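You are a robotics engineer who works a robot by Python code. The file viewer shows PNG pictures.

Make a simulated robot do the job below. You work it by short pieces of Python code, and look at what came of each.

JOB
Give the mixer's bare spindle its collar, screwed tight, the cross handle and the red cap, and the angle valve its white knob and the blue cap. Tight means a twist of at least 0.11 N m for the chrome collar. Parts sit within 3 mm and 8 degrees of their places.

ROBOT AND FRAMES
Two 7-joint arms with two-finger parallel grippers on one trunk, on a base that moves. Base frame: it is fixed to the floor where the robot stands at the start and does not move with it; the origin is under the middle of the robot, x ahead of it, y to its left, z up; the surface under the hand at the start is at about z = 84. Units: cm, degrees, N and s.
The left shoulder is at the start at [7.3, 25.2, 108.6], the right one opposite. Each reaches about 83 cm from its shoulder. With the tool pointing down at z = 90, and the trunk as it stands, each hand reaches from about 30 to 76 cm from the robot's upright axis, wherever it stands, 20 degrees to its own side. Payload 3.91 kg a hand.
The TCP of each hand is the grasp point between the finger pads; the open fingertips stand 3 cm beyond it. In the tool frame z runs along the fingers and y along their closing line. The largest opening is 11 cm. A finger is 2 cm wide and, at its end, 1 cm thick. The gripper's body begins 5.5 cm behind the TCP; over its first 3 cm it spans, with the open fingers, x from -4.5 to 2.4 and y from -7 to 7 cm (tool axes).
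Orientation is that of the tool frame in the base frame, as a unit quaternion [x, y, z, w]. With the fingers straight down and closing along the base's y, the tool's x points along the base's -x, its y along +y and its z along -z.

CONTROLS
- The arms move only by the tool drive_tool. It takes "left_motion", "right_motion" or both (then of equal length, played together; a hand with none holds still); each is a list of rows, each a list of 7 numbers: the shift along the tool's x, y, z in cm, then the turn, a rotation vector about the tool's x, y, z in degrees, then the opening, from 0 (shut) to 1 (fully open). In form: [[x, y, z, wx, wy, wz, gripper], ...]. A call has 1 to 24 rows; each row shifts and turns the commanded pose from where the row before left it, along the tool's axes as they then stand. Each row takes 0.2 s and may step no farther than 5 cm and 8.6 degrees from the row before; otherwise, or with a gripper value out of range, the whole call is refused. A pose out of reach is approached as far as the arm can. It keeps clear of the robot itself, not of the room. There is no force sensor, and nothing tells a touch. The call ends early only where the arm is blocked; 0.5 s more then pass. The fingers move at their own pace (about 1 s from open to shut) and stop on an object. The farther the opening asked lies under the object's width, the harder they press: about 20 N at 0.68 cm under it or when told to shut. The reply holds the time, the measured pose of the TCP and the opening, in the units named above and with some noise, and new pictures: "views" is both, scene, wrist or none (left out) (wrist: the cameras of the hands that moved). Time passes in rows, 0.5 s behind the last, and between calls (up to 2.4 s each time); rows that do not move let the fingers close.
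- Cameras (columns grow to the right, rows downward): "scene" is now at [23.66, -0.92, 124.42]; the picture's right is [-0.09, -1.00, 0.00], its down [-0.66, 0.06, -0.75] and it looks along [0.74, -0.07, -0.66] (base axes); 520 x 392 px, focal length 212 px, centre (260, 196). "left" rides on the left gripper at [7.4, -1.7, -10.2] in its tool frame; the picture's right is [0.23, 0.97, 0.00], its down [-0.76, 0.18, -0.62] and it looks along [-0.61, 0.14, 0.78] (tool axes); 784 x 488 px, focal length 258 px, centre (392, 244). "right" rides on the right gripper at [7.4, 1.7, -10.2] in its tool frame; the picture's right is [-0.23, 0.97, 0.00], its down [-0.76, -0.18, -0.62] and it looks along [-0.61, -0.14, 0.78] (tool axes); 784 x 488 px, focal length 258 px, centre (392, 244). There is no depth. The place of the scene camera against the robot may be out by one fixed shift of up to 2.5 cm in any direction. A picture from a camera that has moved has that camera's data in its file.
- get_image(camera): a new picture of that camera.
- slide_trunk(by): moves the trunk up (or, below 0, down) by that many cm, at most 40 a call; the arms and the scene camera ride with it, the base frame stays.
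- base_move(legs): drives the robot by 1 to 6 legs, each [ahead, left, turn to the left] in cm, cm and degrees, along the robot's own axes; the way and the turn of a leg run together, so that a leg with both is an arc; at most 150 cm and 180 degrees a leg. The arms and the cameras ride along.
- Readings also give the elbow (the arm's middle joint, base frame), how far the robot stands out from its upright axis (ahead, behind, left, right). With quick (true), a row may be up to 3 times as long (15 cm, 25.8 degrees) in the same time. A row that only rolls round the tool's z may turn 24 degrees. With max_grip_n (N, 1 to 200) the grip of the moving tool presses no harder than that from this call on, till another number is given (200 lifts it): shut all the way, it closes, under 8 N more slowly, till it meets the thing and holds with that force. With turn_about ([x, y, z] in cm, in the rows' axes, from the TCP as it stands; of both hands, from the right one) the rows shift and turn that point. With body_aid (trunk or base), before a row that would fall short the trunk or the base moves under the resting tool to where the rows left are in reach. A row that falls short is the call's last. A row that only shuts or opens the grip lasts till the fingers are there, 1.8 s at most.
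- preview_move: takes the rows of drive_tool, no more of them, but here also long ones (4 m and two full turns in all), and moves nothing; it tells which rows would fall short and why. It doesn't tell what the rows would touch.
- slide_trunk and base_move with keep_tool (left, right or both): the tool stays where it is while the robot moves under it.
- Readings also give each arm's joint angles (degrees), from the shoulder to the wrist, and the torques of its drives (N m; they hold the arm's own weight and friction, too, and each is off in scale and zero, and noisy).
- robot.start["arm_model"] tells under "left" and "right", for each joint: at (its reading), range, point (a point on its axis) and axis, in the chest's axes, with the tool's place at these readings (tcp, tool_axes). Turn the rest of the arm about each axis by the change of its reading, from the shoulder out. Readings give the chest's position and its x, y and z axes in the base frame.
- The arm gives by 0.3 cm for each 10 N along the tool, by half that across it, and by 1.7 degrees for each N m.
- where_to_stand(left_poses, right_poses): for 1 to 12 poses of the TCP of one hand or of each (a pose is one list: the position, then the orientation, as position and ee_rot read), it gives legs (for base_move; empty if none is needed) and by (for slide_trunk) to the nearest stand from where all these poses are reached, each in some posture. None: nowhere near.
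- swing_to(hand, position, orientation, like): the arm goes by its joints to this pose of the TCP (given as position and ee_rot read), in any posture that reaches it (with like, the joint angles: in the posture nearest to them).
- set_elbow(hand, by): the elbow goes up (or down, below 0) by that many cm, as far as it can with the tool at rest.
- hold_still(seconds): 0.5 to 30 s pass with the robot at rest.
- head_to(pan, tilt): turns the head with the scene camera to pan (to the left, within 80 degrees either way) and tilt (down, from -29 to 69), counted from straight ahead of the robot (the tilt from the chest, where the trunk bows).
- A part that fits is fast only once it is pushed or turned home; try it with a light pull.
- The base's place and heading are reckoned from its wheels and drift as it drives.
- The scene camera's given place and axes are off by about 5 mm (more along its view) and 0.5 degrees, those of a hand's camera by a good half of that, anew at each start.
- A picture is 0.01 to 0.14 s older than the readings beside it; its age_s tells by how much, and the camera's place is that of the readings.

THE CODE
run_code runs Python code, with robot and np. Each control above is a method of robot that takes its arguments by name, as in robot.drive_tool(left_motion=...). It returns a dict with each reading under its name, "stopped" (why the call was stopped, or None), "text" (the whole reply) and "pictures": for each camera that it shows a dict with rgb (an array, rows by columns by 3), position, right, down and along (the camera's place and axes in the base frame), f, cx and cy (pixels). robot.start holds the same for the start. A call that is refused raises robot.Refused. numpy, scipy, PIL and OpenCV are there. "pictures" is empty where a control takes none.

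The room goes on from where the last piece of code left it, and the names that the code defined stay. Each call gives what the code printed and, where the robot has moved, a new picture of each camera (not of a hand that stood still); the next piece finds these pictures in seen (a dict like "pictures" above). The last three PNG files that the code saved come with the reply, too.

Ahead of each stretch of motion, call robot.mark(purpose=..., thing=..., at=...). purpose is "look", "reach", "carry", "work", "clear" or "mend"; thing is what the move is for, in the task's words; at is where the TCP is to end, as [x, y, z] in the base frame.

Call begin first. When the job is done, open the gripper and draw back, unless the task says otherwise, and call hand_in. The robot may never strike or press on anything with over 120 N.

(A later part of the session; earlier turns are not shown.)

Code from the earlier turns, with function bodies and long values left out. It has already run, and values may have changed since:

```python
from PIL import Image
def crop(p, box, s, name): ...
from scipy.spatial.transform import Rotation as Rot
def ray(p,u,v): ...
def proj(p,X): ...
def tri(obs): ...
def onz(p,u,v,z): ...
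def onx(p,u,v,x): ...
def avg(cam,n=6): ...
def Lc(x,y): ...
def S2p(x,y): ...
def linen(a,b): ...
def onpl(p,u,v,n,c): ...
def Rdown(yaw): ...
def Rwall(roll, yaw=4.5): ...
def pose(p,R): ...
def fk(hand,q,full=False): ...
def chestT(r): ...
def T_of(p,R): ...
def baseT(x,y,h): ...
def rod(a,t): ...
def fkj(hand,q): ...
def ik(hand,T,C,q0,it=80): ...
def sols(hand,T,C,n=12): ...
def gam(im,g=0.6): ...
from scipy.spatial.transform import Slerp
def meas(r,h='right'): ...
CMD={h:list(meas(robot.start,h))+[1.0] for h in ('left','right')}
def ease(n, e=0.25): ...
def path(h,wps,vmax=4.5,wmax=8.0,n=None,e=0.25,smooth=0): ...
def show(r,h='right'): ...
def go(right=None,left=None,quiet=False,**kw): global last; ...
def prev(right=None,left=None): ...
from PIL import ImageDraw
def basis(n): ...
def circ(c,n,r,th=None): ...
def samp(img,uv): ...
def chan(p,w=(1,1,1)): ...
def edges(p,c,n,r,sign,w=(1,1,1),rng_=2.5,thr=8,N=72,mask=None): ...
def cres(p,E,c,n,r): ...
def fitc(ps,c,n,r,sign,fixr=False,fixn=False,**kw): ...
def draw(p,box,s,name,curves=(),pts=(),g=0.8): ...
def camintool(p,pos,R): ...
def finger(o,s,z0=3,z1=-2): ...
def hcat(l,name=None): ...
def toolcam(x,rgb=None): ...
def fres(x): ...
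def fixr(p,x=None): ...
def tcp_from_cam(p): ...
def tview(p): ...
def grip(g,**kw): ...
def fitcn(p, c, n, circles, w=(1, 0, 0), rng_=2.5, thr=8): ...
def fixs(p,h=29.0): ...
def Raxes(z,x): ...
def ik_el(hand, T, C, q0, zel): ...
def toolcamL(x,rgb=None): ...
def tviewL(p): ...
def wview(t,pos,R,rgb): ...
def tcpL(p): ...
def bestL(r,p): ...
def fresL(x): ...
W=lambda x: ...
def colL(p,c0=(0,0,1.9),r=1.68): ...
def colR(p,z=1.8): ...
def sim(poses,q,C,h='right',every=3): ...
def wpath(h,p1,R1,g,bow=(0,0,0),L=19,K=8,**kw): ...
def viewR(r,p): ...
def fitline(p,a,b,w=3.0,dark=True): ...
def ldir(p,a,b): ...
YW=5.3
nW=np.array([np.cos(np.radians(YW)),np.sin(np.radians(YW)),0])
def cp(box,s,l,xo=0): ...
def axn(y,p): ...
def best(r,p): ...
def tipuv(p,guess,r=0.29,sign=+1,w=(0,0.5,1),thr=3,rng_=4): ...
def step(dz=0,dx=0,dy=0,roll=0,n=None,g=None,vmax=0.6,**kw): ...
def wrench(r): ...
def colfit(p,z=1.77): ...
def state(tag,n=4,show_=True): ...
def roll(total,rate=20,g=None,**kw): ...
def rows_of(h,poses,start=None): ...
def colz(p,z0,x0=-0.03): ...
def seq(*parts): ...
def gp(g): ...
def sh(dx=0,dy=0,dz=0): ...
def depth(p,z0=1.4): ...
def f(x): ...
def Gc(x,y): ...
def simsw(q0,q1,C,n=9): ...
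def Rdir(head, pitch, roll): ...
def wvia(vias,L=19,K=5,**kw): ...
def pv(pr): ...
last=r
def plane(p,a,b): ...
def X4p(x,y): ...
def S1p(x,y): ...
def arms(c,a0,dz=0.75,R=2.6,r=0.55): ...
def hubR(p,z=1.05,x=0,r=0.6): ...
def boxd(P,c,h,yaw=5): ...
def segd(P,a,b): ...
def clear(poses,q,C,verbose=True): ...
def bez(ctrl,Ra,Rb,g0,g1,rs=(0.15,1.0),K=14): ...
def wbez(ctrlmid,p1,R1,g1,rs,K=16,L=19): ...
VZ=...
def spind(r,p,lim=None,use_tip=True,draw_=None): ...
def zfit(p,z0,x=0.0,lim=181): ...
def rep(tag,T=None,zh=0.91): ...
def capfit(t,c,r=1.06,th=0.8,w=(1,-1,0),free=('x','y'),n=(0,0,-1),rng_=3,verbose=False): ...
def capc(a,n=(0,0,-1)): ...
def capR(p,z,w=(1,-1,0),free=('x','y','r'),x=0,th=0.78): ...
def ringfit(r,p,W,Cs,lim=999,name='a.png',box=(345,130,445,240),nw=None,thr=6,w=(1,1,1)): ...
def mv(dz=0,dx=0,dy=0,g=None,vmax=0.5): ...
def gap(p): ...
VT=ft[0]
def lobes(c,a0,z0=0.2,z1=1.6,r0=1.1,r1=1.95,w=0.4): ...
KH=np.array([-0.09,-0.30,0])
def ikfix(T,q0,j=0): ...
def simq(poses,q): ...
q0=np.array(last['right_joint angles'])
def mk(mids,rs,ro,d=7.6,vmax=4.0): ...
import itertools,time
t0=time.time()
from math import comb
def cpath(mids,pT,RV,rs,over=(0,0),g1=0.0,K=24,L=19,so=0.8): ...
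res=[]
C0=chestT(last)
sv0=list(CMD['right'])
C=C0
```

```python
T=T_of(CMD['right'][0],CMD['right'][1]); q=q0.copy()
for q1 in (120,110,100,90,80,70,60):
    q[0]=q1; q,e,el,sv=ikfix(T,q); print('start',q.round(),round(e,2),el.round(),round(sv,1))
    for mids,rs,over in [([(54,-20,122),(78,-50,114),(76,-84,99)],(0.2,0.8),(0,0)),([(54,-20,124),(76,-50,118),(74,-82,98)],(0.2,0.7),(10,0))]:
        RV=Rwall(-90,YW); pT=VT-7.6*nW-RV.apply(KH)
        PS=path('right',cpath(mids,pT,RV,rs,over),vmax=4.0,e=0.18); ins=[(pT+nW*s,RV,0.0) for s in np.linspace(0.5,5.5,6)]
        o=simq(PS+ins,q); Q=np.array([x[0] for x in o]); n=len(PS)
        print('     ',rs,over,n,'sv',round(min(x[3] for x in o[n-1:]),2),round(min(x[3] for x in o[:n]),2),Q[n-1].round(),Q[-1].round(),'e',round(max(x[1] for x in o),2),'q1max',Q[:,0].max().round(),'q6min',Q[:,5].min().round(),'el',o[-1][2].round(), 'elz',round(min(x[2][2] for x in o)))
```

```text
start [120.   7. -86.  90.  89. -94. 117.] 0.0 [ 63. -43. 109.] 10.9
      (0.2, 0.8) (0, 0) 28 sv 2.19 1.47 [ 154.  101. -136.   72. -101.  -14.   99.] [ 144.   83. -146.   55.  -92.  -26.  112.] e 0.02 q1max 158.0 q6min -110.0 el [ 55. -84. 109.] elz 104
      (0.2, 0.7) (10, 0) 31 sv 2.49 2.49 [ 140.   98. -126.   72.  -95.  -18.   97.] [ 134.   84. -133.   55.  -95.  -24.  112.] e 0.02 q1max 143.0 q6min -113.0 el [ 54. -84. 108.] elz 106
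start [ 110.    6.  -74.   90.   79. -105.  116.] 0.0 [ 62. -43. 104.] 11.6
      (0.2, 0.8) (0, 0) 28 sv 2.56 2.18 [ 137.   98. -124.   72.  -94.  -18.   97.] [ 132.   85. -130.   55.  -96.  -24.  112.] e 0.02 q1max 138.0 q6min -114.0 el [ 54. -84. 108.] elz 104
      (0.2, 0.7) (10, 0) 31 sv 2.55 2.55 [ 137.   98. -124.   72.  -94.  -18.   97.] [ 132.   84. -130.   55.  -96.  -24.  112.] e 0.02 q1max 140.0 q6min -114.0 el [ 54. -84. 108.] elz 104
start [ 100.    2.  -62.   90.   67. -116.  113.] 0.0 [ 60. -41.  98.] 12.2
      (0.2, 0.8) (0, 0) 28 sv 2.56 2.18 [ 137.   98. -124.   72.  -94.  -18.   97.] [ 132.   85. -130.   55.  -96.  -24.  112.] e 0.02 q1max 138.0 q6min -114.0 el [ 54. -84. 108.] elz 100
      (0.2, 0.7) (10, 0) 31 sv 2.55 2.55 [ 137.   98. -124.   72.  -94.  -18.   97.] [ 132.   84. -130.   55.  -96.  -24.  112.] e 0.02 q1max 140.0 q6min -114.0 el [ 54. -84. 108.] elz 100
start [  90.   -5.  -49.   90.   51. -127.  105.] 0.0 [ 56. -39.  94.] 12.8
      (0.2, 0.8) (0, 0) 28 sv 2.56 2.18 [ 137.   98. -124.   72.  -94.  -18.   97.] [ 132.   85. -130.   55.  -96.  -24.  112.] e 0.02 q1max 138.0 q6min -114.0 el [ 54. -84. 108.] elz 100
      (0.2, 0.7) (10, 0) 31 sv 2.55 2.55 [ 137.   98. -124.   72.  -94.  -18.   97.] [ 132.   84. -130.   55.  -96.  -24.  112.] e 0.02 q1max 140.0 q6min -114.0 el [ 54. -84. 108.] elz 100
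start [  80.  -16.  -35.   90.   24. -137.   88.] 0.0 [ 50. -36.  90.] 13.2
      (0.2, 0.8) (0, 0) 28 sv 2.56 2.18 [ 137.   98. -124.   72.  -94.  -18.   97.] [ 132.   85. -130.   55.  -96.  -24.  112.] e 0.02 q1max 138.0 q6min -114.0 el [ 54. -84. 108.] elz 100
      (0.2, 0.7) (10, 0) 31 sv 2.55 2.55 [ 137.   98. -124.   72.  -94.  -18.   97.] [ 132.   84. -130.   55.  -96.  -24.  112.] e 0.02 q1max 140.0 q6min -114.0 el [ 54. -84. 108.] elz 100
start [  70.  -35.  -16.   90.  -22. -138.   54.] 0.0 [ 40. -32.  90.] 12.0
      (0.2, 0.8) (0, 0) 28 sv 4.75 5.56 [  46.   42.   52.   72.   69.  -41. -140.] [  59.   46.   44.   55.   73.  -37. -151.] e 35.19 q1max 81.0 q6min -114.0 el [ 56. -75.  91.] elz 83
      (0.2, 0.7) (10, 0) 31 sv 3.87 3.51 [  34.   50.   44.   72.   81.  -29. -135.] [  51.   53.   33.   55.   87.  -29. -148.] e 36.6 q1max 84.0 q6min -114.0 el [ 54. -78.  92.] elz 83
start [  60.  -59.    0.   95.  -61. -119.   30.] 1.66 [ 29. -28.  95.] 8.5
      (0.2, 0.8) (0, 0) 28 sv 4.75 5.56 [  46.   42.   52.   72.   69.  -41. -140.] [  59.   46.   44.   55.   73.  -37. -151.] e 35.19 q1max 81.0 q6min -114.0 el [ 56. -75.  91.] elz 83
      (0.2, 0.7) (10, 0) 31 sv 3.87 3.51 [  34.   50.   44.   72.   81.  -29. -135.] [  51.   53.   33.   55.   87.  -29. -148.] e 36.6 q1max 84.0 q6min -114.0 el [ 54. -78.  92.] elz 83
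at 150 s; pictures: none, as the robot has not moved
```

```python
yW=np.array([-nW[1],nW[0],0])
RV=Rwall(-90,YW)
for d,dy in [(10,3),(10,5),(11,6)]:
    pW=VT-d*nW+dy*yW-RV.apply(KH)
    PS=path('right',cpath([(54,-20,124),(76,-48,116),(72,-76,99)],pW,RV,(0.2,0.8)),vmax=4.0,e=0.18)
    o=simq(PS,q0); Q=np.array([x[0] for x in o]); print(d,dy,len(PS),Q[-1].round(),'e',round(max(x[1] for x in o),2),'q1max',Q[:,0].max().round(),'q6min',Q[:,5].min().round(),o[-1][2].round(1),round(o[-1][3],1))
    clear(PS,q0,C,False); print(pv(PS))
    q=Q[-1].copy(); T=T_of(pW,RV)
    for q1 in (130,110,90,70,50,30,10):
        q[0]=q1; q,e,el,sv=ikfix(T,q)
        pT=VT-7.6*nW-RV.apply(KH)
        ins=[(pW+(pT-pW)*s,RV,0) for s in (.25,.5,.75,1)]+[(pT+nW*s,RV,0.0) for s in np.linspace(0.5,5.5,6)]
        oo=simq(ins,q); print('    ',q.round(),el.round(1),round(sv,1),'->',oo[3][0].round(),oo[-1][0].round(),[round(x[3],1) for x in oo[3::2]])
```

```text
10 3 28 [ 169.  112. -137.   84.  -50.   -3.   34.] e 0.69 q1max 169.0 q6min -105.0 [ 43.6 -88.6  99.3] 3.1
{'rack': (0.8, 6, 1), 'counter': (3.5, 0, 0), 'cup': (10.9, 13, 0), 'lever': (3.9, 18, 0), 'spout': (3.3, 20, 4)}
every row is in reach
     [ 130.  103. -117.   84.  -74.  -19.   74.] [ 45.2 -89.4 106.7] 2.6 -> [ 129.   98. -119.   72.  -92.  -19.   97.] [ 126.   85. -122.   55.  -97.  -23.  112.] [np.float64(2.7), np.float64(2.8), np.float64(2.9), np.float64(3.1)]
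     [ 110.  101. -103.   84.  -72.  -23.   78.] [ 46.  -89.2 108.9] 3.2 -> [ 110.   97. -103.   72.  -88.  -22.   97.] [ 109.   85. -103.   55. -101.  -22.  113.] [np.float64(3.0), np.float64(3.0), np.float64(2.9), np.float64(2.8)]
     [ 90. 101. -88.  84. -71. -27.  81.] [ 46.8 -88.8 110.7] 3.8 -> [ 90.  96. -87.  72. -86. -25.  97.] [  93.   86.  -84.   55. -104.  -20.  113.] [np.float64(3.3), np.float64(3.1), np.float64(2.8), np.float64(2.6)]
     [ 70. 102. -73.  84. -69. -31.  84.] [ 47.7 -88.2 112.5] 4.4 -> [ 70.  97. -70.  72. -83. -27.  98.] [  76.   85.  -64.   55. -108.  -19.  115.] [np.float64(3.7), np.float64(3.3), np.float64(2.7), np.float64(2.3)]
     [ 50. 104. -59.  84. -67. -36.  88.] [ 48.8 -87.3 114.4] 5.0 -> [ 50.  98. -55.  72. -79. -30.  99.] [  60.   84.  -45.   55. -114.  -17.  117.] [np.float64(4.1), np.float64(3.5), np.float64(2.6), np.float64(2.0)]
     [ 30. 108. -48.  84. -63. -42.  93.] [ 50.7 -85.7 116.9] 6.0 -> [ 28. 102. -41.  72. -74. -36. 101.] [  48.   82.  -27.   55. -123.  -15.  122.] [np.float64(4.7), np.float64(3.8), np.float64(2.1), np.float64(1.8)]
     [ 10. 115. -41.  84. -56. -52. 100.] [ 53.8 -82.3 119.7] 7.3 -> [  5. 111. -34.  72. -64. -47. 107.] [-22. 109.  -5.  55. -70. -40. 115.] [np.float64(6.1), np.float64(5.3), np.float64(4.4), np.float64(4.3)]
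10 5 27 [ 166.  111. -137.   88.  -44.   -8.   30.] e 0.02 q1max 166.0 q6min -105.0 [ 43.8 -88.8 100.3] 3.3
{'rack': (0.4, 6, 1), 'counter': (3.5, 0, 0), 'cup': (10.9, 13, 1), 'lever': (3.7, 17, 0), 'spout': (3.4, 19, 4)}
every row is in reach
     [ 130.  103. -117.   88.  -64.  -20.   64.] [ 45.3 -89.4 106.7] 2.8 -> [ 131.   98. -120.   72.  -93.  -19.   97.] [ 128.   85. -124.   55.  -97.  -24.  112.] [np.float64(2.7), np.float64(2.8), np.float64(3.0), np.float64(3.2)]
     [ 110.  101. -102.   88.  -64.  -24.   69.] [ 46.  -89.2 108.9] 3.4 -> [ 110.   97. -103.   72.  -88.  -22.   97.] [ 110.   85. -104.   55. -101.  -22.  113.] [np.float64(3.0), np.float64(3.0), np.float64(2.9), np.float64(2.8)]
     [ 90. 101. -87.  88. -64. -28.  73.] [ 46.8 -88.8 110.7] 3.9 -> [ 90.  96. -87.  72. -86. -25.  97.] [  93.   86.  -84.   55. -104.  -20.  113.] [np.float64(3.3), np.float64(3.1), np.float64(2.8), np.float64(2.6)]
     [ 70. 102. -72.  88. -63. -32.  77.] [ 47.7 -88.2 112.5] 4.5 -> [ 70.  97. -71.  72. -83. -27.  98.] [  76.   85.  -64.   55. -108.  -19.  115.] [np.float64(3.7), np.float64(3.3), np.float64(2.7), np.float64(2.3)]
     [ 50. 104. -58.  88. -62. -36.  82.] [ 48.8 -87.3 114.6] 5.2 -> [ 50.  98. -55.  72. -80. -30.  99.] [  60.   84.  -45.   55. -114.  -17.  117.] [np.float64(4.0), np.float64(3.5), np.float64(2.6), np.float64(2.0)]
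     [ 30. 108. -46.  88. -59. -43.  87.] [ 50.7 -85.6 117.2] 6.1 -> [ 28. 102. -41.  72. -74. -36. 101.] [  48.   82.  -27.   55. -123.  -15.  122.] [np.float64(4.7), np.float64(3.8), np.float64(2.1), np.float64(1.8)]
     [ 10. 116. -40.  88. -53. -53.  96.] [ 53.9 -82.  120.2] 7.5 -> [  5. 111. -34.  72. -64. -47. 107.] [-22. 109.  -5.  55. -70. -40. 115.] [np.float64(6.1), np.float64(5.4), np.float64(4.4), np.float64(4.3)]
11 6 27 [ 161.  111. -134.   91.  -40.  -11.   27.] e 0.02 q1max 161.0 q6min -105.0 [ 43.  -89.2 100.7] 3.5
{'rack': (0.5, 6, 1), 'counter': (3.5, 0, 0), 'cup': (10.9, 13, 1), 'lever': (3.7, 17, 0), 'spout': (3.5, 20, 4)}
every row is in reach
     [ 130.  104. -117.   91.  -59.  -21.   57.] [ 44.3 -89.8 106.6] 3.0 -> [ 134.   98. -122.   72.  -93.  -19.   97.] [ 130.   85. -127.   55.  -96.  -24.  112.] [np.float64(2.6), np.float64(2.8), np.float64(3.0), np.float64(3.2)]
     [ 110.  103. -102.   91.  -60.  -25.   64.] [ 45.2 -89.5 109.1] 3.6 -> [ 111.   97. -104.   72.  -89.  -22.   97.] [ 111.   85. -105.   55. -101.  -22.  113.] [np.float64(3.0), np.float64(3.0), np.float64(2.9), np.float64(2.9)]
     [ 90. 102. -87.  91. -60. -29.  69.] [ 46.1 -89.1 111.1] 4.2 -> [ 91.  96. -87.  72. -86. -25.  97.] [  94.   86.  -85.   55. -104.  -20.  113.] [np.float64(3.3), np.float64(3.1), np.float64(2.8), np.float64(2.6)]
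     [ 70. 103. -73.  91. -60. -34.  74.] [ 47.1 -88.4 113.2] 4.8 -> [ 71.  97. -71.  72. -83. -27.  98.] [  77.   85.  -65.   55. -108.  -19.  115.] [np.float64(3.6), np.float64(3.3), np.float64(2.7), np.float64(2.3)]
     [ 50. 105. -59.  91. -59. -39.  79.] [ 48.5 -87.3 115.4] 5.5 -> [ 50.  98. -55.  72. -80. -30.  99.] [  60.   84.  -45.   55. -114.  -17.  117.] [np.float64(4.0), np.float64(3.4), np.float64(2.6), np.float64(2.0)]
     [ 30. 110. -48.  91. -56. -46.  86.] [ 50.5 -85.3 118.2] 6.5 -> [ 28. 102. -41.  72. -74. -36. 101.] [  47.   82.  -27.   55. -124.  -15.  122.] [np.float64(4.7), np.float64(3.8), np.float64(2.1), np.float64(1.8)]
     [ 10. 118. -42.  91. -51. -56.  95.] [ 54.  -81.4 121.3] 7.9 -> [  3. 111. -34.  72. -63. -48. 108.] [-22. 110.  -7.  55. -69. -41. 116.] [np.float64(6.2), np.float64(5.5), np.float64(4.6), np.float64(4.4)]
at 150 s; pictures: scene
```

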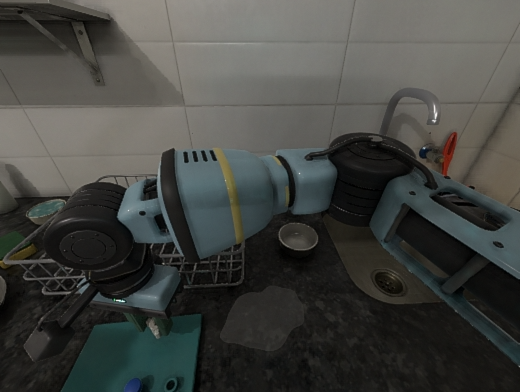

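```python
HAND=np.array([(0,0,3.5,1.5),(0,2.5,2.5,1),(0,-2.5,2.5,1),(0,0,-2,3.5)]+[(x,y,z,1) for x in (-3.5,1.5) for y in (-6,6) for z in (-6.3,-10)]+[(8.6,1.9,-11.5,2.8),(7,1.5,-14,2),(0,0,-14,4.5),(0,0,-19,5)])
def room(poses,o):
    b={}
    for i,((p,R,g),x) in enumerate(zip(poses,o)):
        el=x[2]; w=p-R.apply([0,0,19])
        P=np.r_[p+R.apply(HAND[:,:3]),[w+(el-w)*s for s in (.3,.5,.75,1)]]; rad=np.r_[HAND[:,3],6.5,6.5,5.5,6]
        D={'rack':boxd(P,(79.3,-5.7,90),(16.5,21.3,6.5)),'cup':segd(P,(93,-42,84),(93,-42,93))-4,'lever':segd(P,(95.9,-62,102.6),(96,-56,97))-1,
           'spout':np.minimum(segd(P,(86.3,-68,114),(87,-68,118)),segd(P,(87,-68,118),(103,-66,118)))-1.2,'handle':segd(P,(96.5,-73.6,98.5),(104,-73,98.5))-3.3}
        if i>3: D['counter']=np.where(P@nW>40,P[:,2]-84.3,99)
        for k,d in D.items():
            m=(d-rad).min()
            if k not in b or m<b[k]: b[k]=round(float(m),1)
    return b
def ev(x,show_=False,d=8.0):
    mids=x[:9].reshape(3,3); RV=Rwall(-90,YW); pT=VT-d*nW-RV.apply(KH)
    wp=cpath(mids,pT,RV,(x[9],x[10]),(x[11],x[12]),so=x[13],K=18)
    ins=[(pT+nW*s,RV,0.0) for s in (2,4,d-2.1)]
    o=simq(wp+ins,q0); Q=np.array([a[0] for a in o]); b=room(wp,o)
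    P=np.array([CMD['right'][0]]+[a[0] for a in wp]); Ln=np.linalg.norm(np.diff(P,axis=0),axis=1).sum()
    Rs=[CMD['right'][1]]+[a[1] for a in wp]; An=sum(np.degrees((a.inv()*b_).magnitude()) for a,b_ in zip(Rs,Rs[1:]))
    c=Ln*0.3+An*0.12+sum(max(0,5.0-v)**2 for k,v in b.items() if k!='rack')*2+max(0,4-b['rack'])**2*6+max(a[1] for a in o)*20+max(0,Q[:,0].max()-152)+max(0,-Q[:,2].min()-130)*1.0+max(0,-Q[:,5].min()-111)
    if show_: print(round(c,1),'L',round(Ln),'A',round(An),b,Q[len(wp)-1].round(),Q[-1].round(),'q1max',Q[:,0].max().round(),'q6min',Q[:,5].min().round())
    return c
x=np.array([52,-18,130, 72,-52,116, 74,-86,97, 0.25,0.75, 20,0,0.85]); sg=np.array([3,4,4,4,5,4,3,4,3,.05,.05,4,5,.03])
rng=np.random.default_rng(0); cb=ev(x,True); t0=time.time(); k=0
while time.time()-t0<45:
    y=x+sg*rng.normal(size=14)*(rng.random(14)<0.35); y[13]=min(y[13],0.9); y[9]=np.clip(y[9],0.05,0.5); y[10]=np.clip(y[10],0.55,1); k+=1
    c=ev(y)
    if c<cb: x,cb=y,c
print(k,x.round(2)); ev(x,True); XP=x.copy()
```

```text
115.5 L 97 A 159 {'rack': 3.3, 'cup': 14.5, 'lever': 5.2, 'spout': 0.1, 'handle': 3.0, 'counter': 6.0} [ 144.  100. -129.   73.  -96.  -16.   97.] [ 139.   84. -138.   55.  -94.  -25.  112.] q1max 152.0 q6min -109.0
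694 [ 61.17 -44.14 126.87  69.32 -57.26 113.11  68.42 -75.55  92.29   0.3    0.98  12.63  -2.83   0.74]
42.5 L 88 A 130 {'rack': 3.9, 'cup': 17.9, 'lever': 14.3, 'spout': 9.7, 'handle': 5.0, 'counter': 5.0} [ 136.   99. -124.   73.  -94.  -18.   96.] [ 132.   84. -130.   55.  -96.  -24.  112.] q1max 136.0 q6min -102.0
at 150 s; pictures: none, as the robot has not moved
```

```python
def mkp(x,d=8.0,g1=0.0,off=None,ro=-90):
    RV=Rwall(ro,YW); pT=VT-d*nW-RV.apply(KH if off is None else off)
    return cpath(x[:9].reshape(3,3),pT,RV,(x[9],x[10]),(x[11],x[12]),so=x[13],K=24,g1=g1),pT,RV
wp,pT,RV=mkp(XP)
PS=path('right',wp,vmax=4.0,wmax=7,e=0.2,smooth=1); o=simq(PS,q0)
for (p,R,g),a in zip(PS,o):
    tip=p+R.apply([0,0,3.6]); w=p-R.apply([0,0,19]); cam=p+R.apply([8.6,1.9,-11.5])
    print(tip.round(1),'wrist',w.round(),'cam',cam.round(),a[0].round(),a[2].round(),round(a[3],1),'bowl',round(float(segd(tip[None],(76.5,-40.4,84),(76.5,-40.4,86))[0]-6.5),1))
print(room(PS,o)); print(pv(PS)); print(pv(PS[:-1:2]+PS[-1:]+[(pT+nW*s,RV,0.0) for s in (2,4,5.9)]))
```

```text
[ 54.7 -14.7  88.8] wrist [ 55. -15. 111.] cam [ 46. -12. 104.] [127.   9. -94.  92.  97. -87. 117.] [ 63. -44. 113.] 10.6 bowl 27.3
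[ 55.  -16.1  89.4] wrist [ 55. -16. 112.] cam [ 47. -13. 105.] [128.  11. -93.  95.  97. -87. 118.] [ 64. -46. 113.] 10.8 bowl 26.1
[ 55.5 -18.   90.3] wrist [ 55. -18. 113.] cam [ 47. -15. 105.] [129.  15. -93.  99.  98. -88. 118.] [ 64. -47. 114.] 11.1 bowl 24.5
[ 56.1 -20.4  91.4] wrist [ 56. -20. 114.] cam [ 48. -18. 106.] [130.  19. -92. 103.  99. -89. 118.] [ 65. -50. 114.] 11.5 bowl 22.6
[ 56.9 -23.5  92.5] wrist [ 57. -23. 115.] cam [ 48. -21. 108.] [131.  25. -91. 108. 100. -90. 118.] [ 66. -53. 115.] 11.9 bowl 20.2
[ 57.8 -27.   93.5] wrist [ 58. -27. 116.] cam [ 49. -24. 109.] [132.  31. -91. 113. 101. -91. 117.] [ 66. -57. 115.] 12.3 bowl 17.7
[ 58.8 -30.7  94.2] wrist [ 59. -31. 117.] cam [ 50. -28. 109.] [133.  38. -90. 117. 102. -92. 115.] [ 66. -61. 115.] 12.6 bowl 15.3
[ 59.9 -34.5  94.6] wrist [ 60. -35. 117.] cam [ 52. -32. 110.] [134.  45. -90. 121. 103. -93. 112.] [ 65. -65. 115.] 12.9 bowl 13.1
[ 61.  -38.3  94.5] wrist [ 61. -38. 117.] cam [ 53. -36. 110.] [134.  52. -90. 124. 103. -94. 108.] [ 64. -69. 114.] 13.1 bowl 11.3
[ 62.2 -42.   94.1] wrist [ 62. -42. 117.] cam [ 54. -39. 109.] [134.  59. -90. 127. 102. -95. 103.] [ 63. -73. 113.] 13.2 bowl 10.0
[ 63.9 -45.7  93.5] wrist [ 63. -45. 116.] cam [ 55. -43. 108.] [134.  64. -91. 128.  99. -98.  96.] [ 62. -75. 113.] 13.2 bowl 9.1
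[ 65.9 -49.3  92.9] wrist [ 64. -47. 115.] cam [ 56. -46. 107.] [ 134.   69.  -92.  129.   94. -100.   88.] [ 60. -78. 112.] 13.2 bowl 9.0
[ 68.2 -52.8  92.4] wrist [ 64. -50. 114.] cam [ 57. -49. 105.] [ 134.   74.  -93.  129.   88. -102.   80.] [ 59. -80. 111.] 13.1 bowl 9.7
[ 70.8 -56.1  91.9] wrist [ 65. -52. 113.] cam [ 58. -53. 104.] [ 133.   78.  -95.  130.   80. -102.   71.] [ 57. -82. 111.] 12.9 bowl 11.2
[ 73.5 -59.3  91.6] wrist [ 66. -54. 112.] cam [ 60. -56. 102.] [ 133.   82.  -96.  129.   72. -101.   63.] [ 55. -83. 110.] 12.6 bowl 13.4
[ 76.2 -62.4  91.5] wrist [ 66. -57. 111.] cam [ 62. -59. 101.] [132.  86. -98. 129.  63. -98.  56.] [ 54. -85. 109.] 12.3 bowl 16.1
[ 78.7 -65.3  91.5] wrist [ 67. -59. 110.] cam [ 63. -62.  99.] [131.  90. -99. 128.  54. -94.  49.] [ 52. -86. 109.] 11.8 bowl 19.1
[ 81.1 -68.1  91.6] wrist [ 67. -61. 108.] cam [ 65. -65.  98.] [ 130.   93. -100.  126.   46.  -89.   43.] [ 50. -87. 109.] 11.3 bowl 22.1
[ 83.3 -70.8  91.9] wrist [ 68. -63. 107.] cam [ 67. -69.  96.] [ 128.   96. -101.  124.   39.  -83.   39.] [ 49. -88. 108.] 10.6 bowl 25.2
[ 85.4 -73.2  92.2] wrist [ 69. -66. 105.] cam [ 68. -72.  95.] [ 127.   98. -103.  122.   31.  -77.   35.] [ 48. -88. 108.] 9.9 bowl 28.1
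[ 87.3 -75.6  92.7] wrist [ 69. -68. 104.] cam [ 70. -75.  94.] [ 126.  100. -104.  119.   24.  -70.   33.] [ 47. -89. 108.] 9.2 bowl 30.9
[ 89.  -77.7  93.2] wrist [ 70. -70. 102.] cam [ 72. -78.  94.] [ 125.  102. -105.  116.   16.  -64.   32.] [ 46. -89. 108.] 8.5 bowl 33.5
[ 90.6 -79.7  93.8] wrist [ 70. -73. 101.] cam [ 73. -81.  93.] [ 124.  103. -107.  113.    8.  -57.   32.] [ 45. -89. 108.] 7.7 bowl 36.0
[ 92.  -81.5  94.4] wrist [ 71. -75. 100.] cam [ 75. -83.  93.] [ 123.  103. -108.  108.    0.  -50.   34.] [ 45. -90. 108.] 7.0 bowl 38.2
[ 93.3 -83.   95. ] wrist [ 72. -77.  99.] cam [ 76. -86.  92.] [ 123.  103. -110.  104.   -9.  -44.   36.] [ 45. -90. 108.] 6.2 bowl 40.1
[ 94.5 -84.2  95.5] wrist [ 72. -80.  98.] cam [ 78. -89.  93.] [ 124.  103. -112.   99.  -19.  -38.   40.] [ 45. -90. 107.] 5.5 bowl 41.8
[ 95.7 -85.2  96. ] wrist [ 73. -82.  97.] cam [ 80. -91.  93.] [ 126.  103. -114.   94.  -31.  -32.   46.] [ 45. -90. 107.] 4.6 bowl 43.2
[ 96.6 -85.8  96.4] wrist [ 74. -84.  97.] cam [ 81. -93.  93.] [ 128.  102. -117.   89.  -43.  -27.   54.] [ 45. -89. 107.] 3.9 bowl 44.3
[ 97.4 -86.2  96.8] wrist [ 75. -86.  97.] cam [ 82. -94.  94.] [ 132.  102. -120.   84.  -56.  -23.   63.] [ 46. -89. 107.] 3.3 bowl 45.0
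[ 98.1 -86.6  97.1] wrist [ 75. -87.  97.] cam [ 83. -96.  95.] [ 134.  101. -122.   80.  -70.  -21.   74.] [ 46. -89. 106.] 2.9 bowl 45.7
[ 98.7 -87.2  97.2] wrist [ 76. -89.  97.] cam [ 84. -97.  95.] [ 135.  100. -122.   77.  -83.  -19.   86.] [ 47. -89. 107.] 2.6 bowl 46.5
[ 99.3 -87.8  97.3] wrist [ 77. -90.  97.] cam [ 85. -98.  95.] [ 134.   99. -121.   73.  -93.  -18.   96.] [ 47. -88. 107.] 2.6 bowl 47.3
{'rack': 3.7, 'cup': 17.9, 'lever': 14.3, 'spout': 9.7, 'handle': 4.9, 'counter': 4.9}
every row is in reach
every row is in reach
at 150 s; pictures: scene
```

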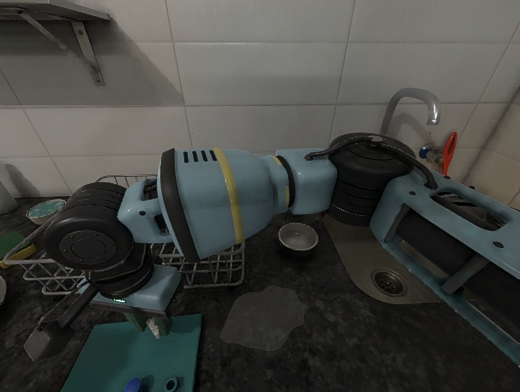

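```python
PS=path('right',wp,vmax=4.8,wmax=8.3,e=0.13,smooth=1); print(len(PS))
txt=pv(PS); print(txt)
if 'short' not in txt:
    robot.mark(purpose='carry',thing='white knob',at=[float(v) for v in pT])
    r=go(PS)
    p=avg('right',6); W1,W1r=p,last; V=viewR(last,p); pR,RR=best(last,p)
    print('valve in tool',RR.inv().apply(VT-pR))
    t=tview(p); kf=fitc([t],[-0.09,-0.3,1.35],[0,0,1],0.59,+1,fixn=True,rng_=4); print(kf[:3])
    draw(V,(330,110,450,250),7,'b.png',[circ(VT,nW,0.59),circ(VT+0.6*nW,nW,0.85),circ(VT+1.2*nW,nW,1.45)])
```

```text
25
every row is in reach
t 156.2 stop None right [ 95.59 -88.04  97.08] err [-0.1   0.05 -0.22] rot err [ 0.11  0.03 -0.01] open 2.97
  q [132.1, 98.8, -120.3, 73.3, -92.7, -18.7, 96.2] tau [4.19, -4.39, 8.83, -0.31, 0.11, -1.03, -0.07] elbow [47.35, -88.18, 106.6] chest [19.49, -37.04, 109.84]
valve in tool [ 0.02 -0.42  8.09]
(array([-0.13, -0.33,  1.35]), np.float64(0.5796219386754353), np.float64(0.21))
at 156 s; pictures: scene, right, b.png
```

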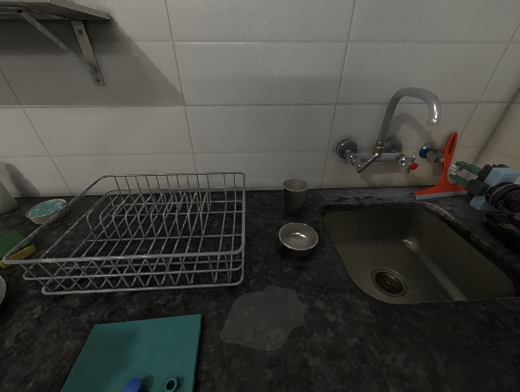

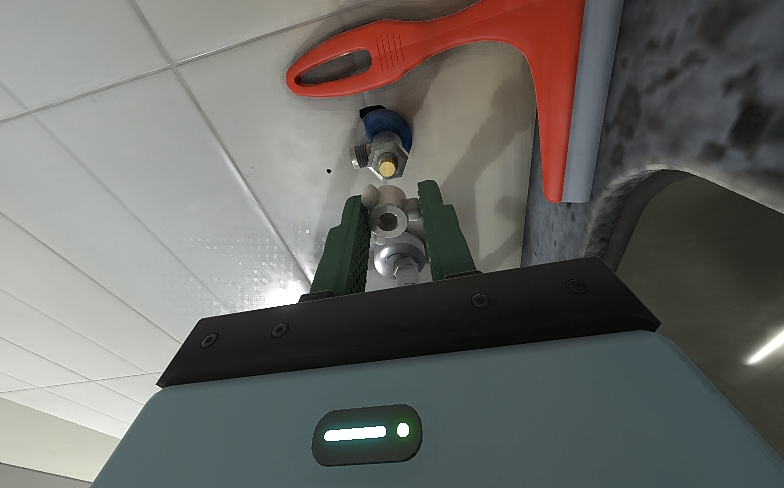

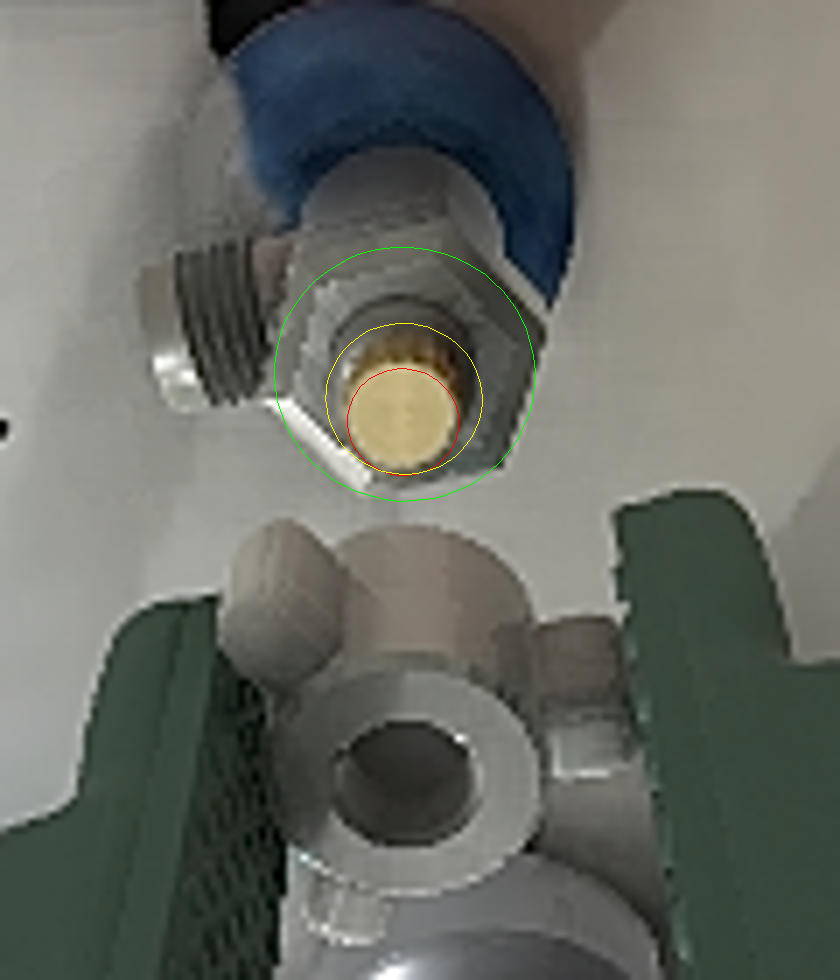

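```python
p=avg('right',10); W1=p; t=tview(p); pR,RR=best(last,p); vt=RR.inv().apply(VT-pR); n=RR.inv().apply(nW); print(vt,np.degrees(n[:2]))
f1=fitc([t],vt,n,0.57,-1,fixn=True,rng_=3,w=(1,1,0)); print('face',f1[:3])
kz=1.35
k1=fitc([t],[-0.13,-0.33,kz],[0,0,1],0.58,+1,fixn=True,rng_=3); print('hole',k1[:3])
k2=fitc([t],[-0.13,-0.33,kz+0.08],[0,0,1],1.14,-1,fixn=True,rng_=2.5,mask=lambda E,th:(E[:,1]>215)&(E[:,0]>382)); print('rim',k2[:3])
# two views of the face: world triangulation with earlier views
Vn=viewR(last,p)
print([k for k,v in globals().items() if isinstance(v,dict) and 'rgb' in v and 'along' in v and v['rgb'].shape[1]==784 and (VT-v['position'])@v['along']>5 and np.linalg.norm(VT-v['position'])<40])
c=f1[0]
draw(t,(345,125,435,245),9,'b.png',[circ(c,n,f1[1]),circ(c+0.6*n,n,0.6),circ(c+1.1*n,n,0.8),circ(k1[0],[0,0,1],k1[1]),circ(k1[0]+[0,0,0.08],[0,0,1],1.14),circ(k1[0]+[0,0,2.2],[0,0,1],1.12)],f1[3])
```

```text
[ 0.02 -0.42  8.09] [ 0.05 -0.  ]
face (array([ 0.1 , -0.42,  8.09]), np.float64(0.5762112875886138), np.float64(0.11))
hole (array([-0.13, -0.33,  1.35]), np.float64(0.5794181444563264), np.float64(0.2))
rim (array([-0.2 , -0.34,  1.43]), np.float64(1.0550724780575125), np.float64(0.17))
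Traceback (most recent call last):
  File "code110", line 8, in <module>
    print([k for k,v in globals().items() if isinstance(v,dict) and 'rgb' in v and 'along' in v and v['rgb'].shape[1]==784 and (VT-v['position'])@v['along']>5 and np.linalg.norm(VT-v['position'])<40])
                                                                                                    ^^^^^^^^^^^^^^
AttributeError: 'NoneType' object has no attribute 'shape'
at 156 s; pictures: none, as the robot has not moved
```

```python
cands=[k for k,v in list(globals().items()) if isinstance(v,dict) and v.get('rgb') is not None and 'along' in v and v['rgb'].shape[1]==784 and (VT-v['position'])@v['along']>5 and np.linalg.norm(VT-v['position'])<40]
for k in cands:
    v=globals()[k]; print(k,np.round(v['position'],1),proj(v,VT).round())
c=f1[0]
draw(t,(345,125,435,245),9,'b.png',[circ(c,n,f1[1]),circ(c+0.6*n,n,0.6),circ(c+1.1*n,n,0.8),circ(k1[0],[0,0,1],k1[1]),circ(k1[0]+[0,0,0.08],[0,0,1],1.14),circ(k1[0]+[0,0,2.2],[0,0,1],1.12)],f1[3])
```

```text
p [ 86.1 -96.2  95.5] [387. 169.]
V [ 86.  -96.4  95.5] [388. 170.]
W1 [ 86.1 -96.2  95.5] [387. 169.]
V1 [ 76.2 -82.6  97.3] [365. -88.]
W2 [ 83.4 -82.  101.5] [ 526. -101.]
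V2 [ 83.3 -82.1 101.7] [528. -95.]
W3 [ 87.4 -81.7 100.8] [ 546. -183.]
V3 [ 87.3 -81.6 100.9] [ 552. -181.]
W4 [ 88.1 -82.  100.5] [ 532. -204.]
W5 [ 88.6 -81.9 100.4] [ 537. -219.]
W6 [ 87.4 -67.1  96.7] [347. 325.]
W7 [ 88.7 -80.1 103.7] [666. -42.]
W8 [ 88.7 -81.8 100.1] [ 528. -237.]
W9 [ 87.4 -67.   97.1] [351. 325.]
W10 [ 88.8 -80.1 103.5] [666. -44.]
W11 [ 88.9 -81.9  99.8] [ 512. -244.]
W12 [ 88.4 -75.8  91.1] [131. 139.]
W13 [ 87.7 -67.1  96.9] [350. 328.]
W14 [ 87.7 -67.1  96.9] [351. 328.]
W15 [ 87.7 -67.6 101.8] [444. 326.]
Z1 [ 77.7 -79.6  92.3] [238.  24.]
VZ [ 77.6 -79.7  92.3] [241.  25.]
Z2 [ 84.3 -79.   91.9] [181.  29.]
Z3 [ 85.  -78.8  92.3] [169.  18.]
Z4 [ 85.7 -78.7  92.4] [160.  17.]
Z5 [ 86.3 -78.7  92.2] [151.  20.]
Z6 [ 86.4 -78.7  92.2] [152.  21.]
Z7 [ 86.4 -78.7  92.2] [151.  20.]
Z8 [ 86.4 -78.7  92.2] [151.  21.]
H1 [ 78.8 -79.5  92.4] [232.  22.]
VH [ 78.8 -79.5  92.4] [234.  22.]
M1 [ 80.6 -79.1  91.9] [214.  25.]
M2 [ 83.1 -79.1  92. ] [195.  26.]
M3 [ 83.4 -78.9  92.1] [188.  22.]
M4 [ 83.8 -78.8  92. ] [183.  23.]
M5 [ 84.1 -78.9  92.1] [183.  22.]
M6 [ 84.1 -78.9  92.1] [182.  22.]
M7 [ 84.1 -78.9  92.1] [182.  21.]
N1 [ 82.9 -79.1  92.1] [195.  23.]
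N2 [ 83.3 -79.   92.2] [190.  19.]
N3 [ 83.3 -79.   92.2] [190.  19.]
N4 [ 84.2 -78.8  92. ] [176.  21.]
N5 [ 84.4 -78.9  92.2] [177.  20.]
N6 [ 84.2 -78.9  92.3] [179.  19.]
M8 [ 78.6 -79.5  92.2] [233.  24.]
VM [ 78.5 -79.5  92.2] [234.  23.]
VA [ 77.6 -79.7  92.3] [241.  25.]
VB [ 84.1 -79.1  92.3] [184.  20.]
VC [ 86.4 -78.8  92.2] [155.  20.]
VD [ 80.5 -79.2  91.9] [216.  24.]
Vn [ 86.  -96.4  95.5] [388. 170.]
at 156 s; pictures: b.png
```

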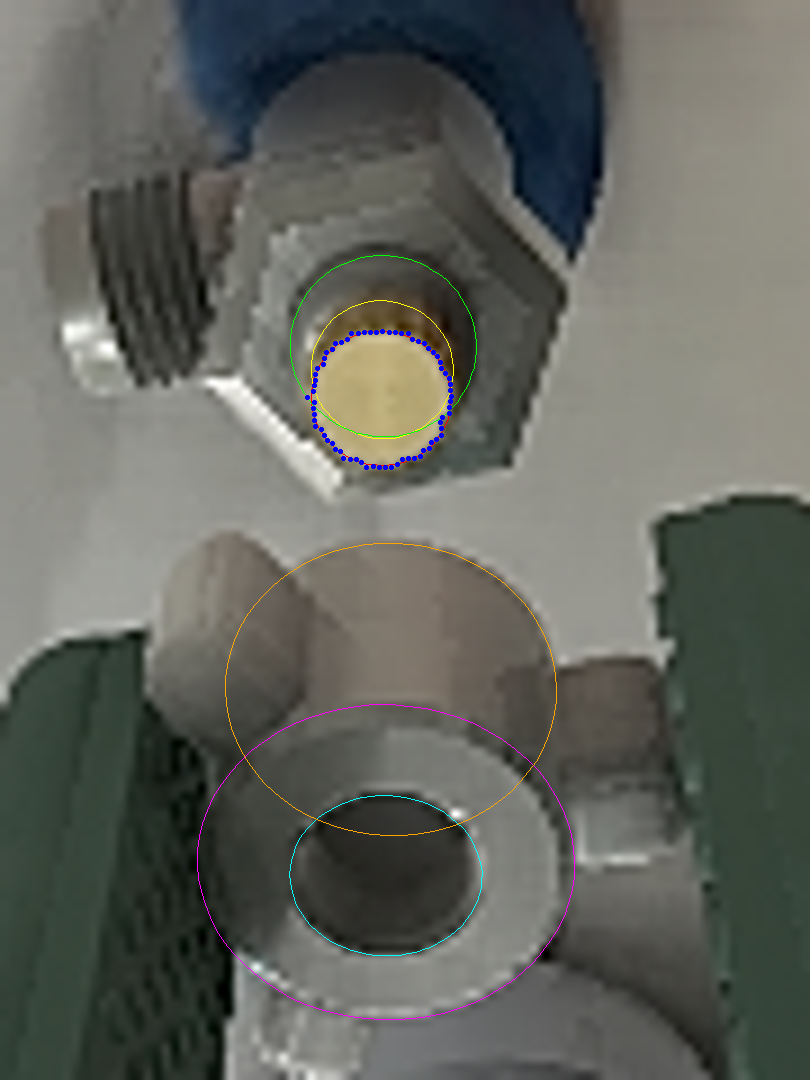

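```python
for nm in ['VZ','VH','VM','VD','VB']:
    v=globals()[nm]
    try:
        f=fitc([v,Vn],VT,nW,0.58,-1,rng_=3,w=(1,1,-1)); print(nm,f[0],round(f[1],3),f[2],'in tool',RR.inv().apply(f[0]-pR))
    except Exception as e: print(nm,e)
f=fitc([VZ,Vn],VT,nW,0.58,-1,rng_=3,w=(1,1,-1))
hcat([draw(VZ,(215,0,275,60),10,None,[circ(f[0],nW,f[1])],f[3][:1]),draw(Vn,(358,135,418,195),10,None,[circ(f[0],nW,f[1])],f[3][1:])],'b.png')
```

```text
VZ [103.65 -87.35  97.63] 0.583 0.3 in tool [ 0.1  -0.45  8.08]
VH [103.74 -87.3   97.59] 0.589 0.2 in tool [ 0.07 -0.41  8.18]
VM [103.83 -87.26  97.62] 0.592 0.19 in tool [ 0.03 -0.44  8.27]
VD [103.68 -87.34  97.56] 0.587 0.3 in tool [ 0.1  -0.38  8.12]
VB [103.74 -87.29  97.68] 0.592 0.4 in tool [ 0.05 -0.5   8.18]
at 156 s; pictures: b.png
```

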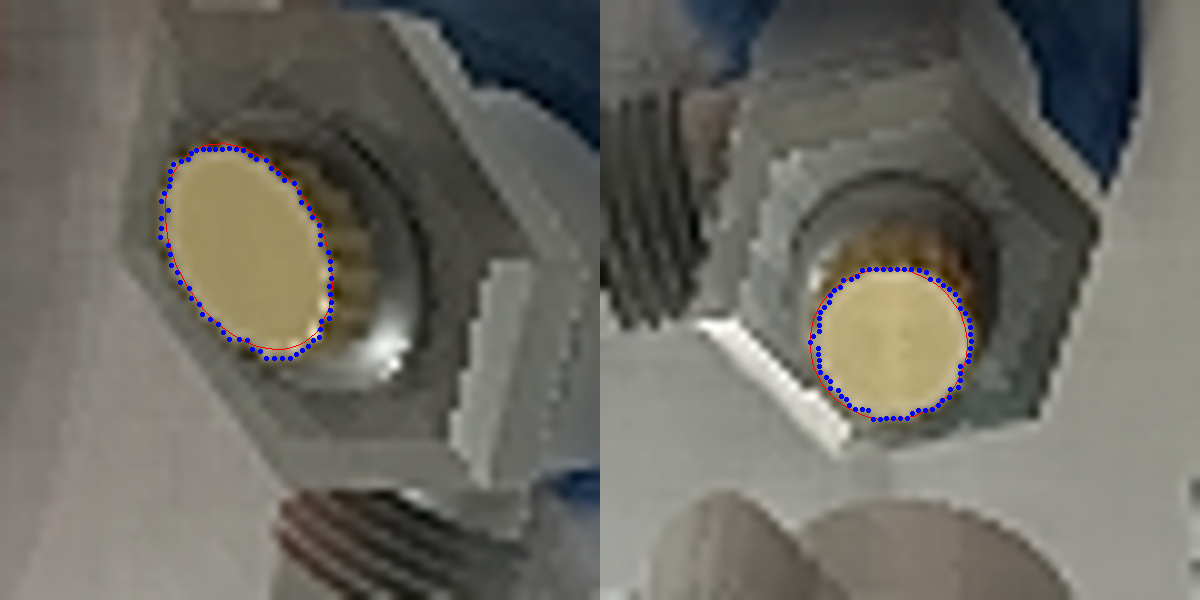

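```python
VT0=VT.copy(); VT=np.array([103.73,-87.31,97.61])
cface=np.array([0.07,-0.42,8.16])
draw(t,(340,95,440,195),9,'b.png',[circ(cface,n,0.585),circ(cface+1.35*n,n,0.82),circ(cface+5.6*n,n,1.15),circ(cface+6.2*n,n,2.35)],g=0.6)
```

```text
at 156 s; pictures: b.png
```

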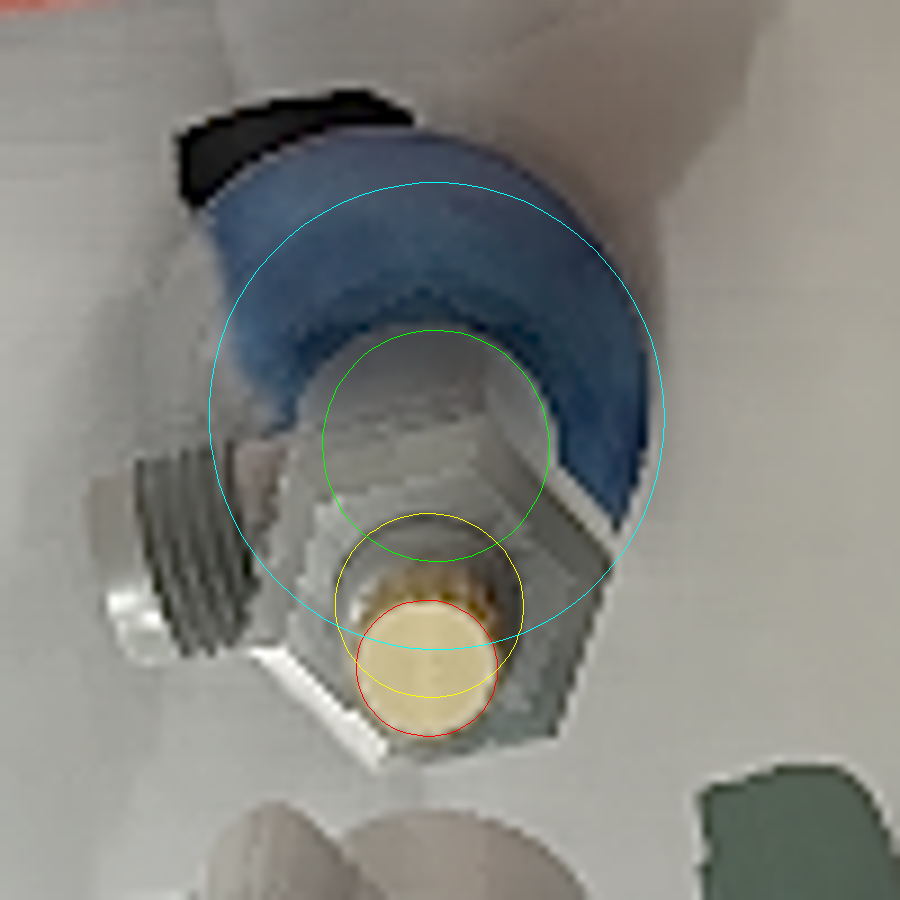

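```python
fj=fitc([t],cface+5.8*n+[0,-0.08,0],n,1.27,-1,fixn=True,rng_=2.5,w=(1,0,-1),thr=4,mask=lambda E,th:E[:,1]<143); print('junction',fj[:3],len(fj[3][0]))
JOFF=fj[0]-cface; JR=fj[1]
KA=np.array([-0.13,-0.33]); 
# keep the present picture's offset between readings and picture
VTp=pR+RR.apply(cface)
r=step(dz=8.16-4.25,dx=cface[0]-KA[0],dy=cface[1]-KA[1],vmax=1.2)
def look(name='b.png',nn=8):
    p=avg('right',nn); t=tview(p); pR,RR=best(last,p); vt=RR.inv().apply(VTp-pR); n=RR.inv().apply(nW)
    fj=fitc([t],vt+JOFF,n,JR,-1,fixn=True,fixr=True,rng_=2.5,w=(1,0,-1),thr=4,mask=lambda E,th:E[:,1]<proj(t,vt+JOFF)[1]-1)
    k1=fitc([t],[-0.13,-0.33,1.35],[0,0,1],0.58,+1,fixn=True,rng_=4)
    print('face by readings',vt,'by junction',fj[0]-JOFF,len(fj[3][0]),'n',np.degrees(n[:2]),'knob',k1[0],round(k1[1],3),k1[2])
    im=draw(t,(340,115,440,245),8,name,[circ(vt,n,0.585),circ(vt+1.35*n,n,0.82),circ(vt+JOFF,n,JR),circ(k1[0],[0,0,1],k1[1]),circ(k1[0]+[0,0,2.2],[0,0,1],1.12)],fj[3],g=0.7)
    return p,vt,fj[0]-JOFF,k1[0]
L1=look()
```

```text
junction (array([-0.05, -0.57, 13.96]), np.float64(1.3651360804271806), np.float64(0.18)) 9
t 157.3 stop None right [ 99.59 -87.75  97.42] err [-0.01  0.18  0.03] rot err [ 0.   -0.09 -0.  ] open 2.97
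  q [128.8, 89.9, -121.4, 62.1, -96.1, -21.4, 106.4] tau [5.81, -2.82, 7.53, -1.3, 0.2, -1.06, -0.05] elbow [51.68, -86.08, 107.72] chest [19.47, -37.03, 109.84]
face by readings [ 0.04 -0.16  4.15] by junction [-0.07 -0.13  4.15] 16 n [ 0.1  -0.01] knob [-0.13 -0.33  1.35] 0.579 0.22
at 157 s; pictures: scene, right, b.png
```

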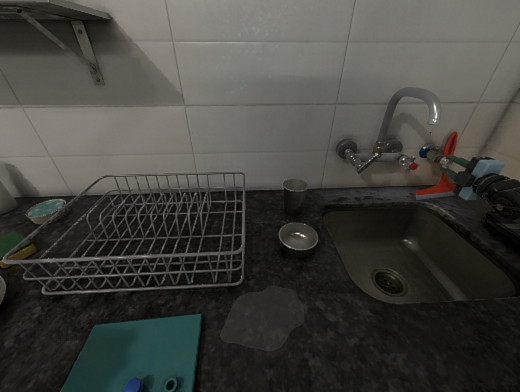

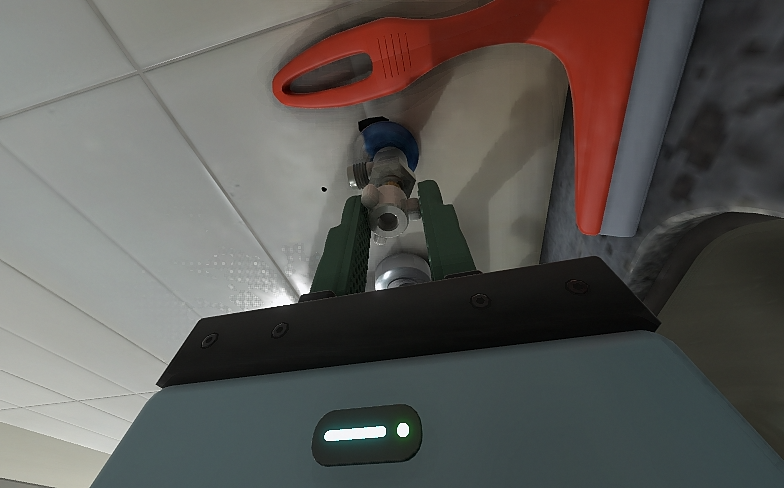

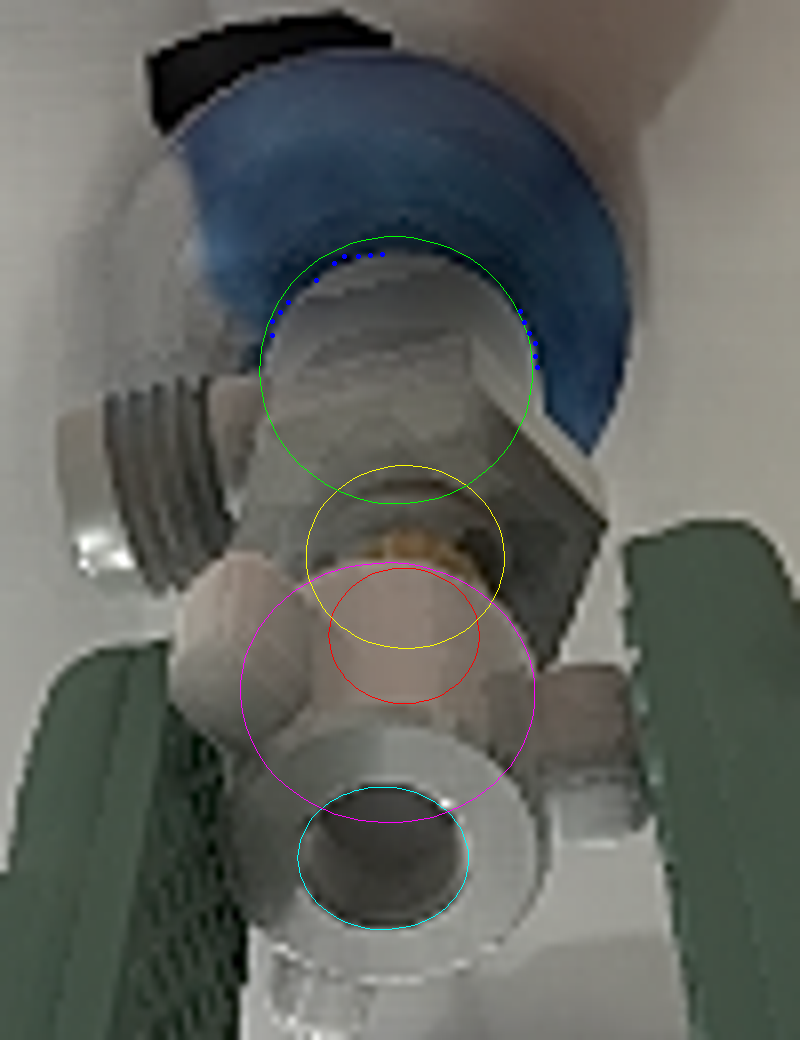

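```python
from scipy.ndimage import gaussian_filter
t0_=tview(W1); 
def plane_img(t,c,n,d,X,Y):
    P=c+d*n+X[...,None]*np.array([1,0,0.])+Y[...,None]*np.array([0,1,0.])
    uv=proj(t,P.reshape(-1,3)); im=t['rgb'].astype(float)
    return np.stack([samp(im[...,k],uv[:,None,:])[:,0].reshape(X.shape) for k in range(3)],-1)
xs=np.arange(2.6,-0.8,-0.01); ys=np.arange(-2.8,2.0,0.01); Yg,Xg=np.meshgrid(ys,xs)
nz=np.array([0,0,1.])
def pair(t1,vt,d=1.4,name='b.png'):
    A=plane_img(t0_,cface,nz,d,Xg,Yg); B=plane_img(t1,vt,nz,d,Xg,Yg); ims=[]
    for I in (A,B):
        im=Image.fromarray(gam(np.clip(I*1.4,0,255).astype(np.uint8),0.8)).resize((720,510),Image.BICUBIC); dr=ImageDraw.Draw(im)
        for y in np.arange(-2.5,2,0.5): u=(y+2.8)*150; dr.line([(u,0),(u,510)],fill=(255,0,0) if abs(y)<1e-6 else (0,200,0),width=1) if abs(y%1)<1e-6 else None
        for x in (0,1,2): v=(2.6-x)*150; dr.line([(0,v),(720,v)],fill=(255,0,0) if x==0 else (0,200,0),width=1)
        ims.append(im)
    hcat(ims,name); return A,B
A,B=pair(tview(L1[0]),L1[1])
def gm(I):
    g=gaussian_filter(np.log(I.mean(-1)+10),5); gy,gx=np.gradient(g); return np.stack([gx,gy],-1)
def match(A,B,box):
    m=(Xg>box[0])&(Xg<box[1])&(Yg>box[2])&(Yg<box[3]); a=gm(A); b=gm(B); best_=(-9,)
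    for i in range(-30,31,1):
        for j in range(-24,25,1):
            ii,jj=np.nonzero(m); ii=ii[::7]; jj=jj[::7]; i2=np.clip(ii+i,0,len(xs)-1); j2=np.clip(jj+j,0,len(ys)-1)
            u=a[ii,jj].ravel(); v=b[i2,j2].ravel(); s=u@v/np.linalg.norm(u)/np.linalg.norm(v)
            if s>best_[0]: best_=(round(s,2),-i*0.01,j*0.01)
    return best_
for box in [(0.65,1.05,-0.5,0.5),(0.2,1.5,1.0,1.8),(0.65,1.8,-0.6,1.7)]: print(box,match(A,B,box))
print(L1[1])
```

```text
(0.65, 1.05, -0.5, 0.5) (np.float64(0.79), -0.11, 0.01)
(0.2, 1.5, 1.0, 1.8) (np.float64(0.79), 0.0, -0.01)
(0.65, 1.8, -0.6, 1.7) (np.float64(0.79), 0.01, 0.01)
[ 0.04 -0.16  4.15]
at 157 s; pictures: b.png
```

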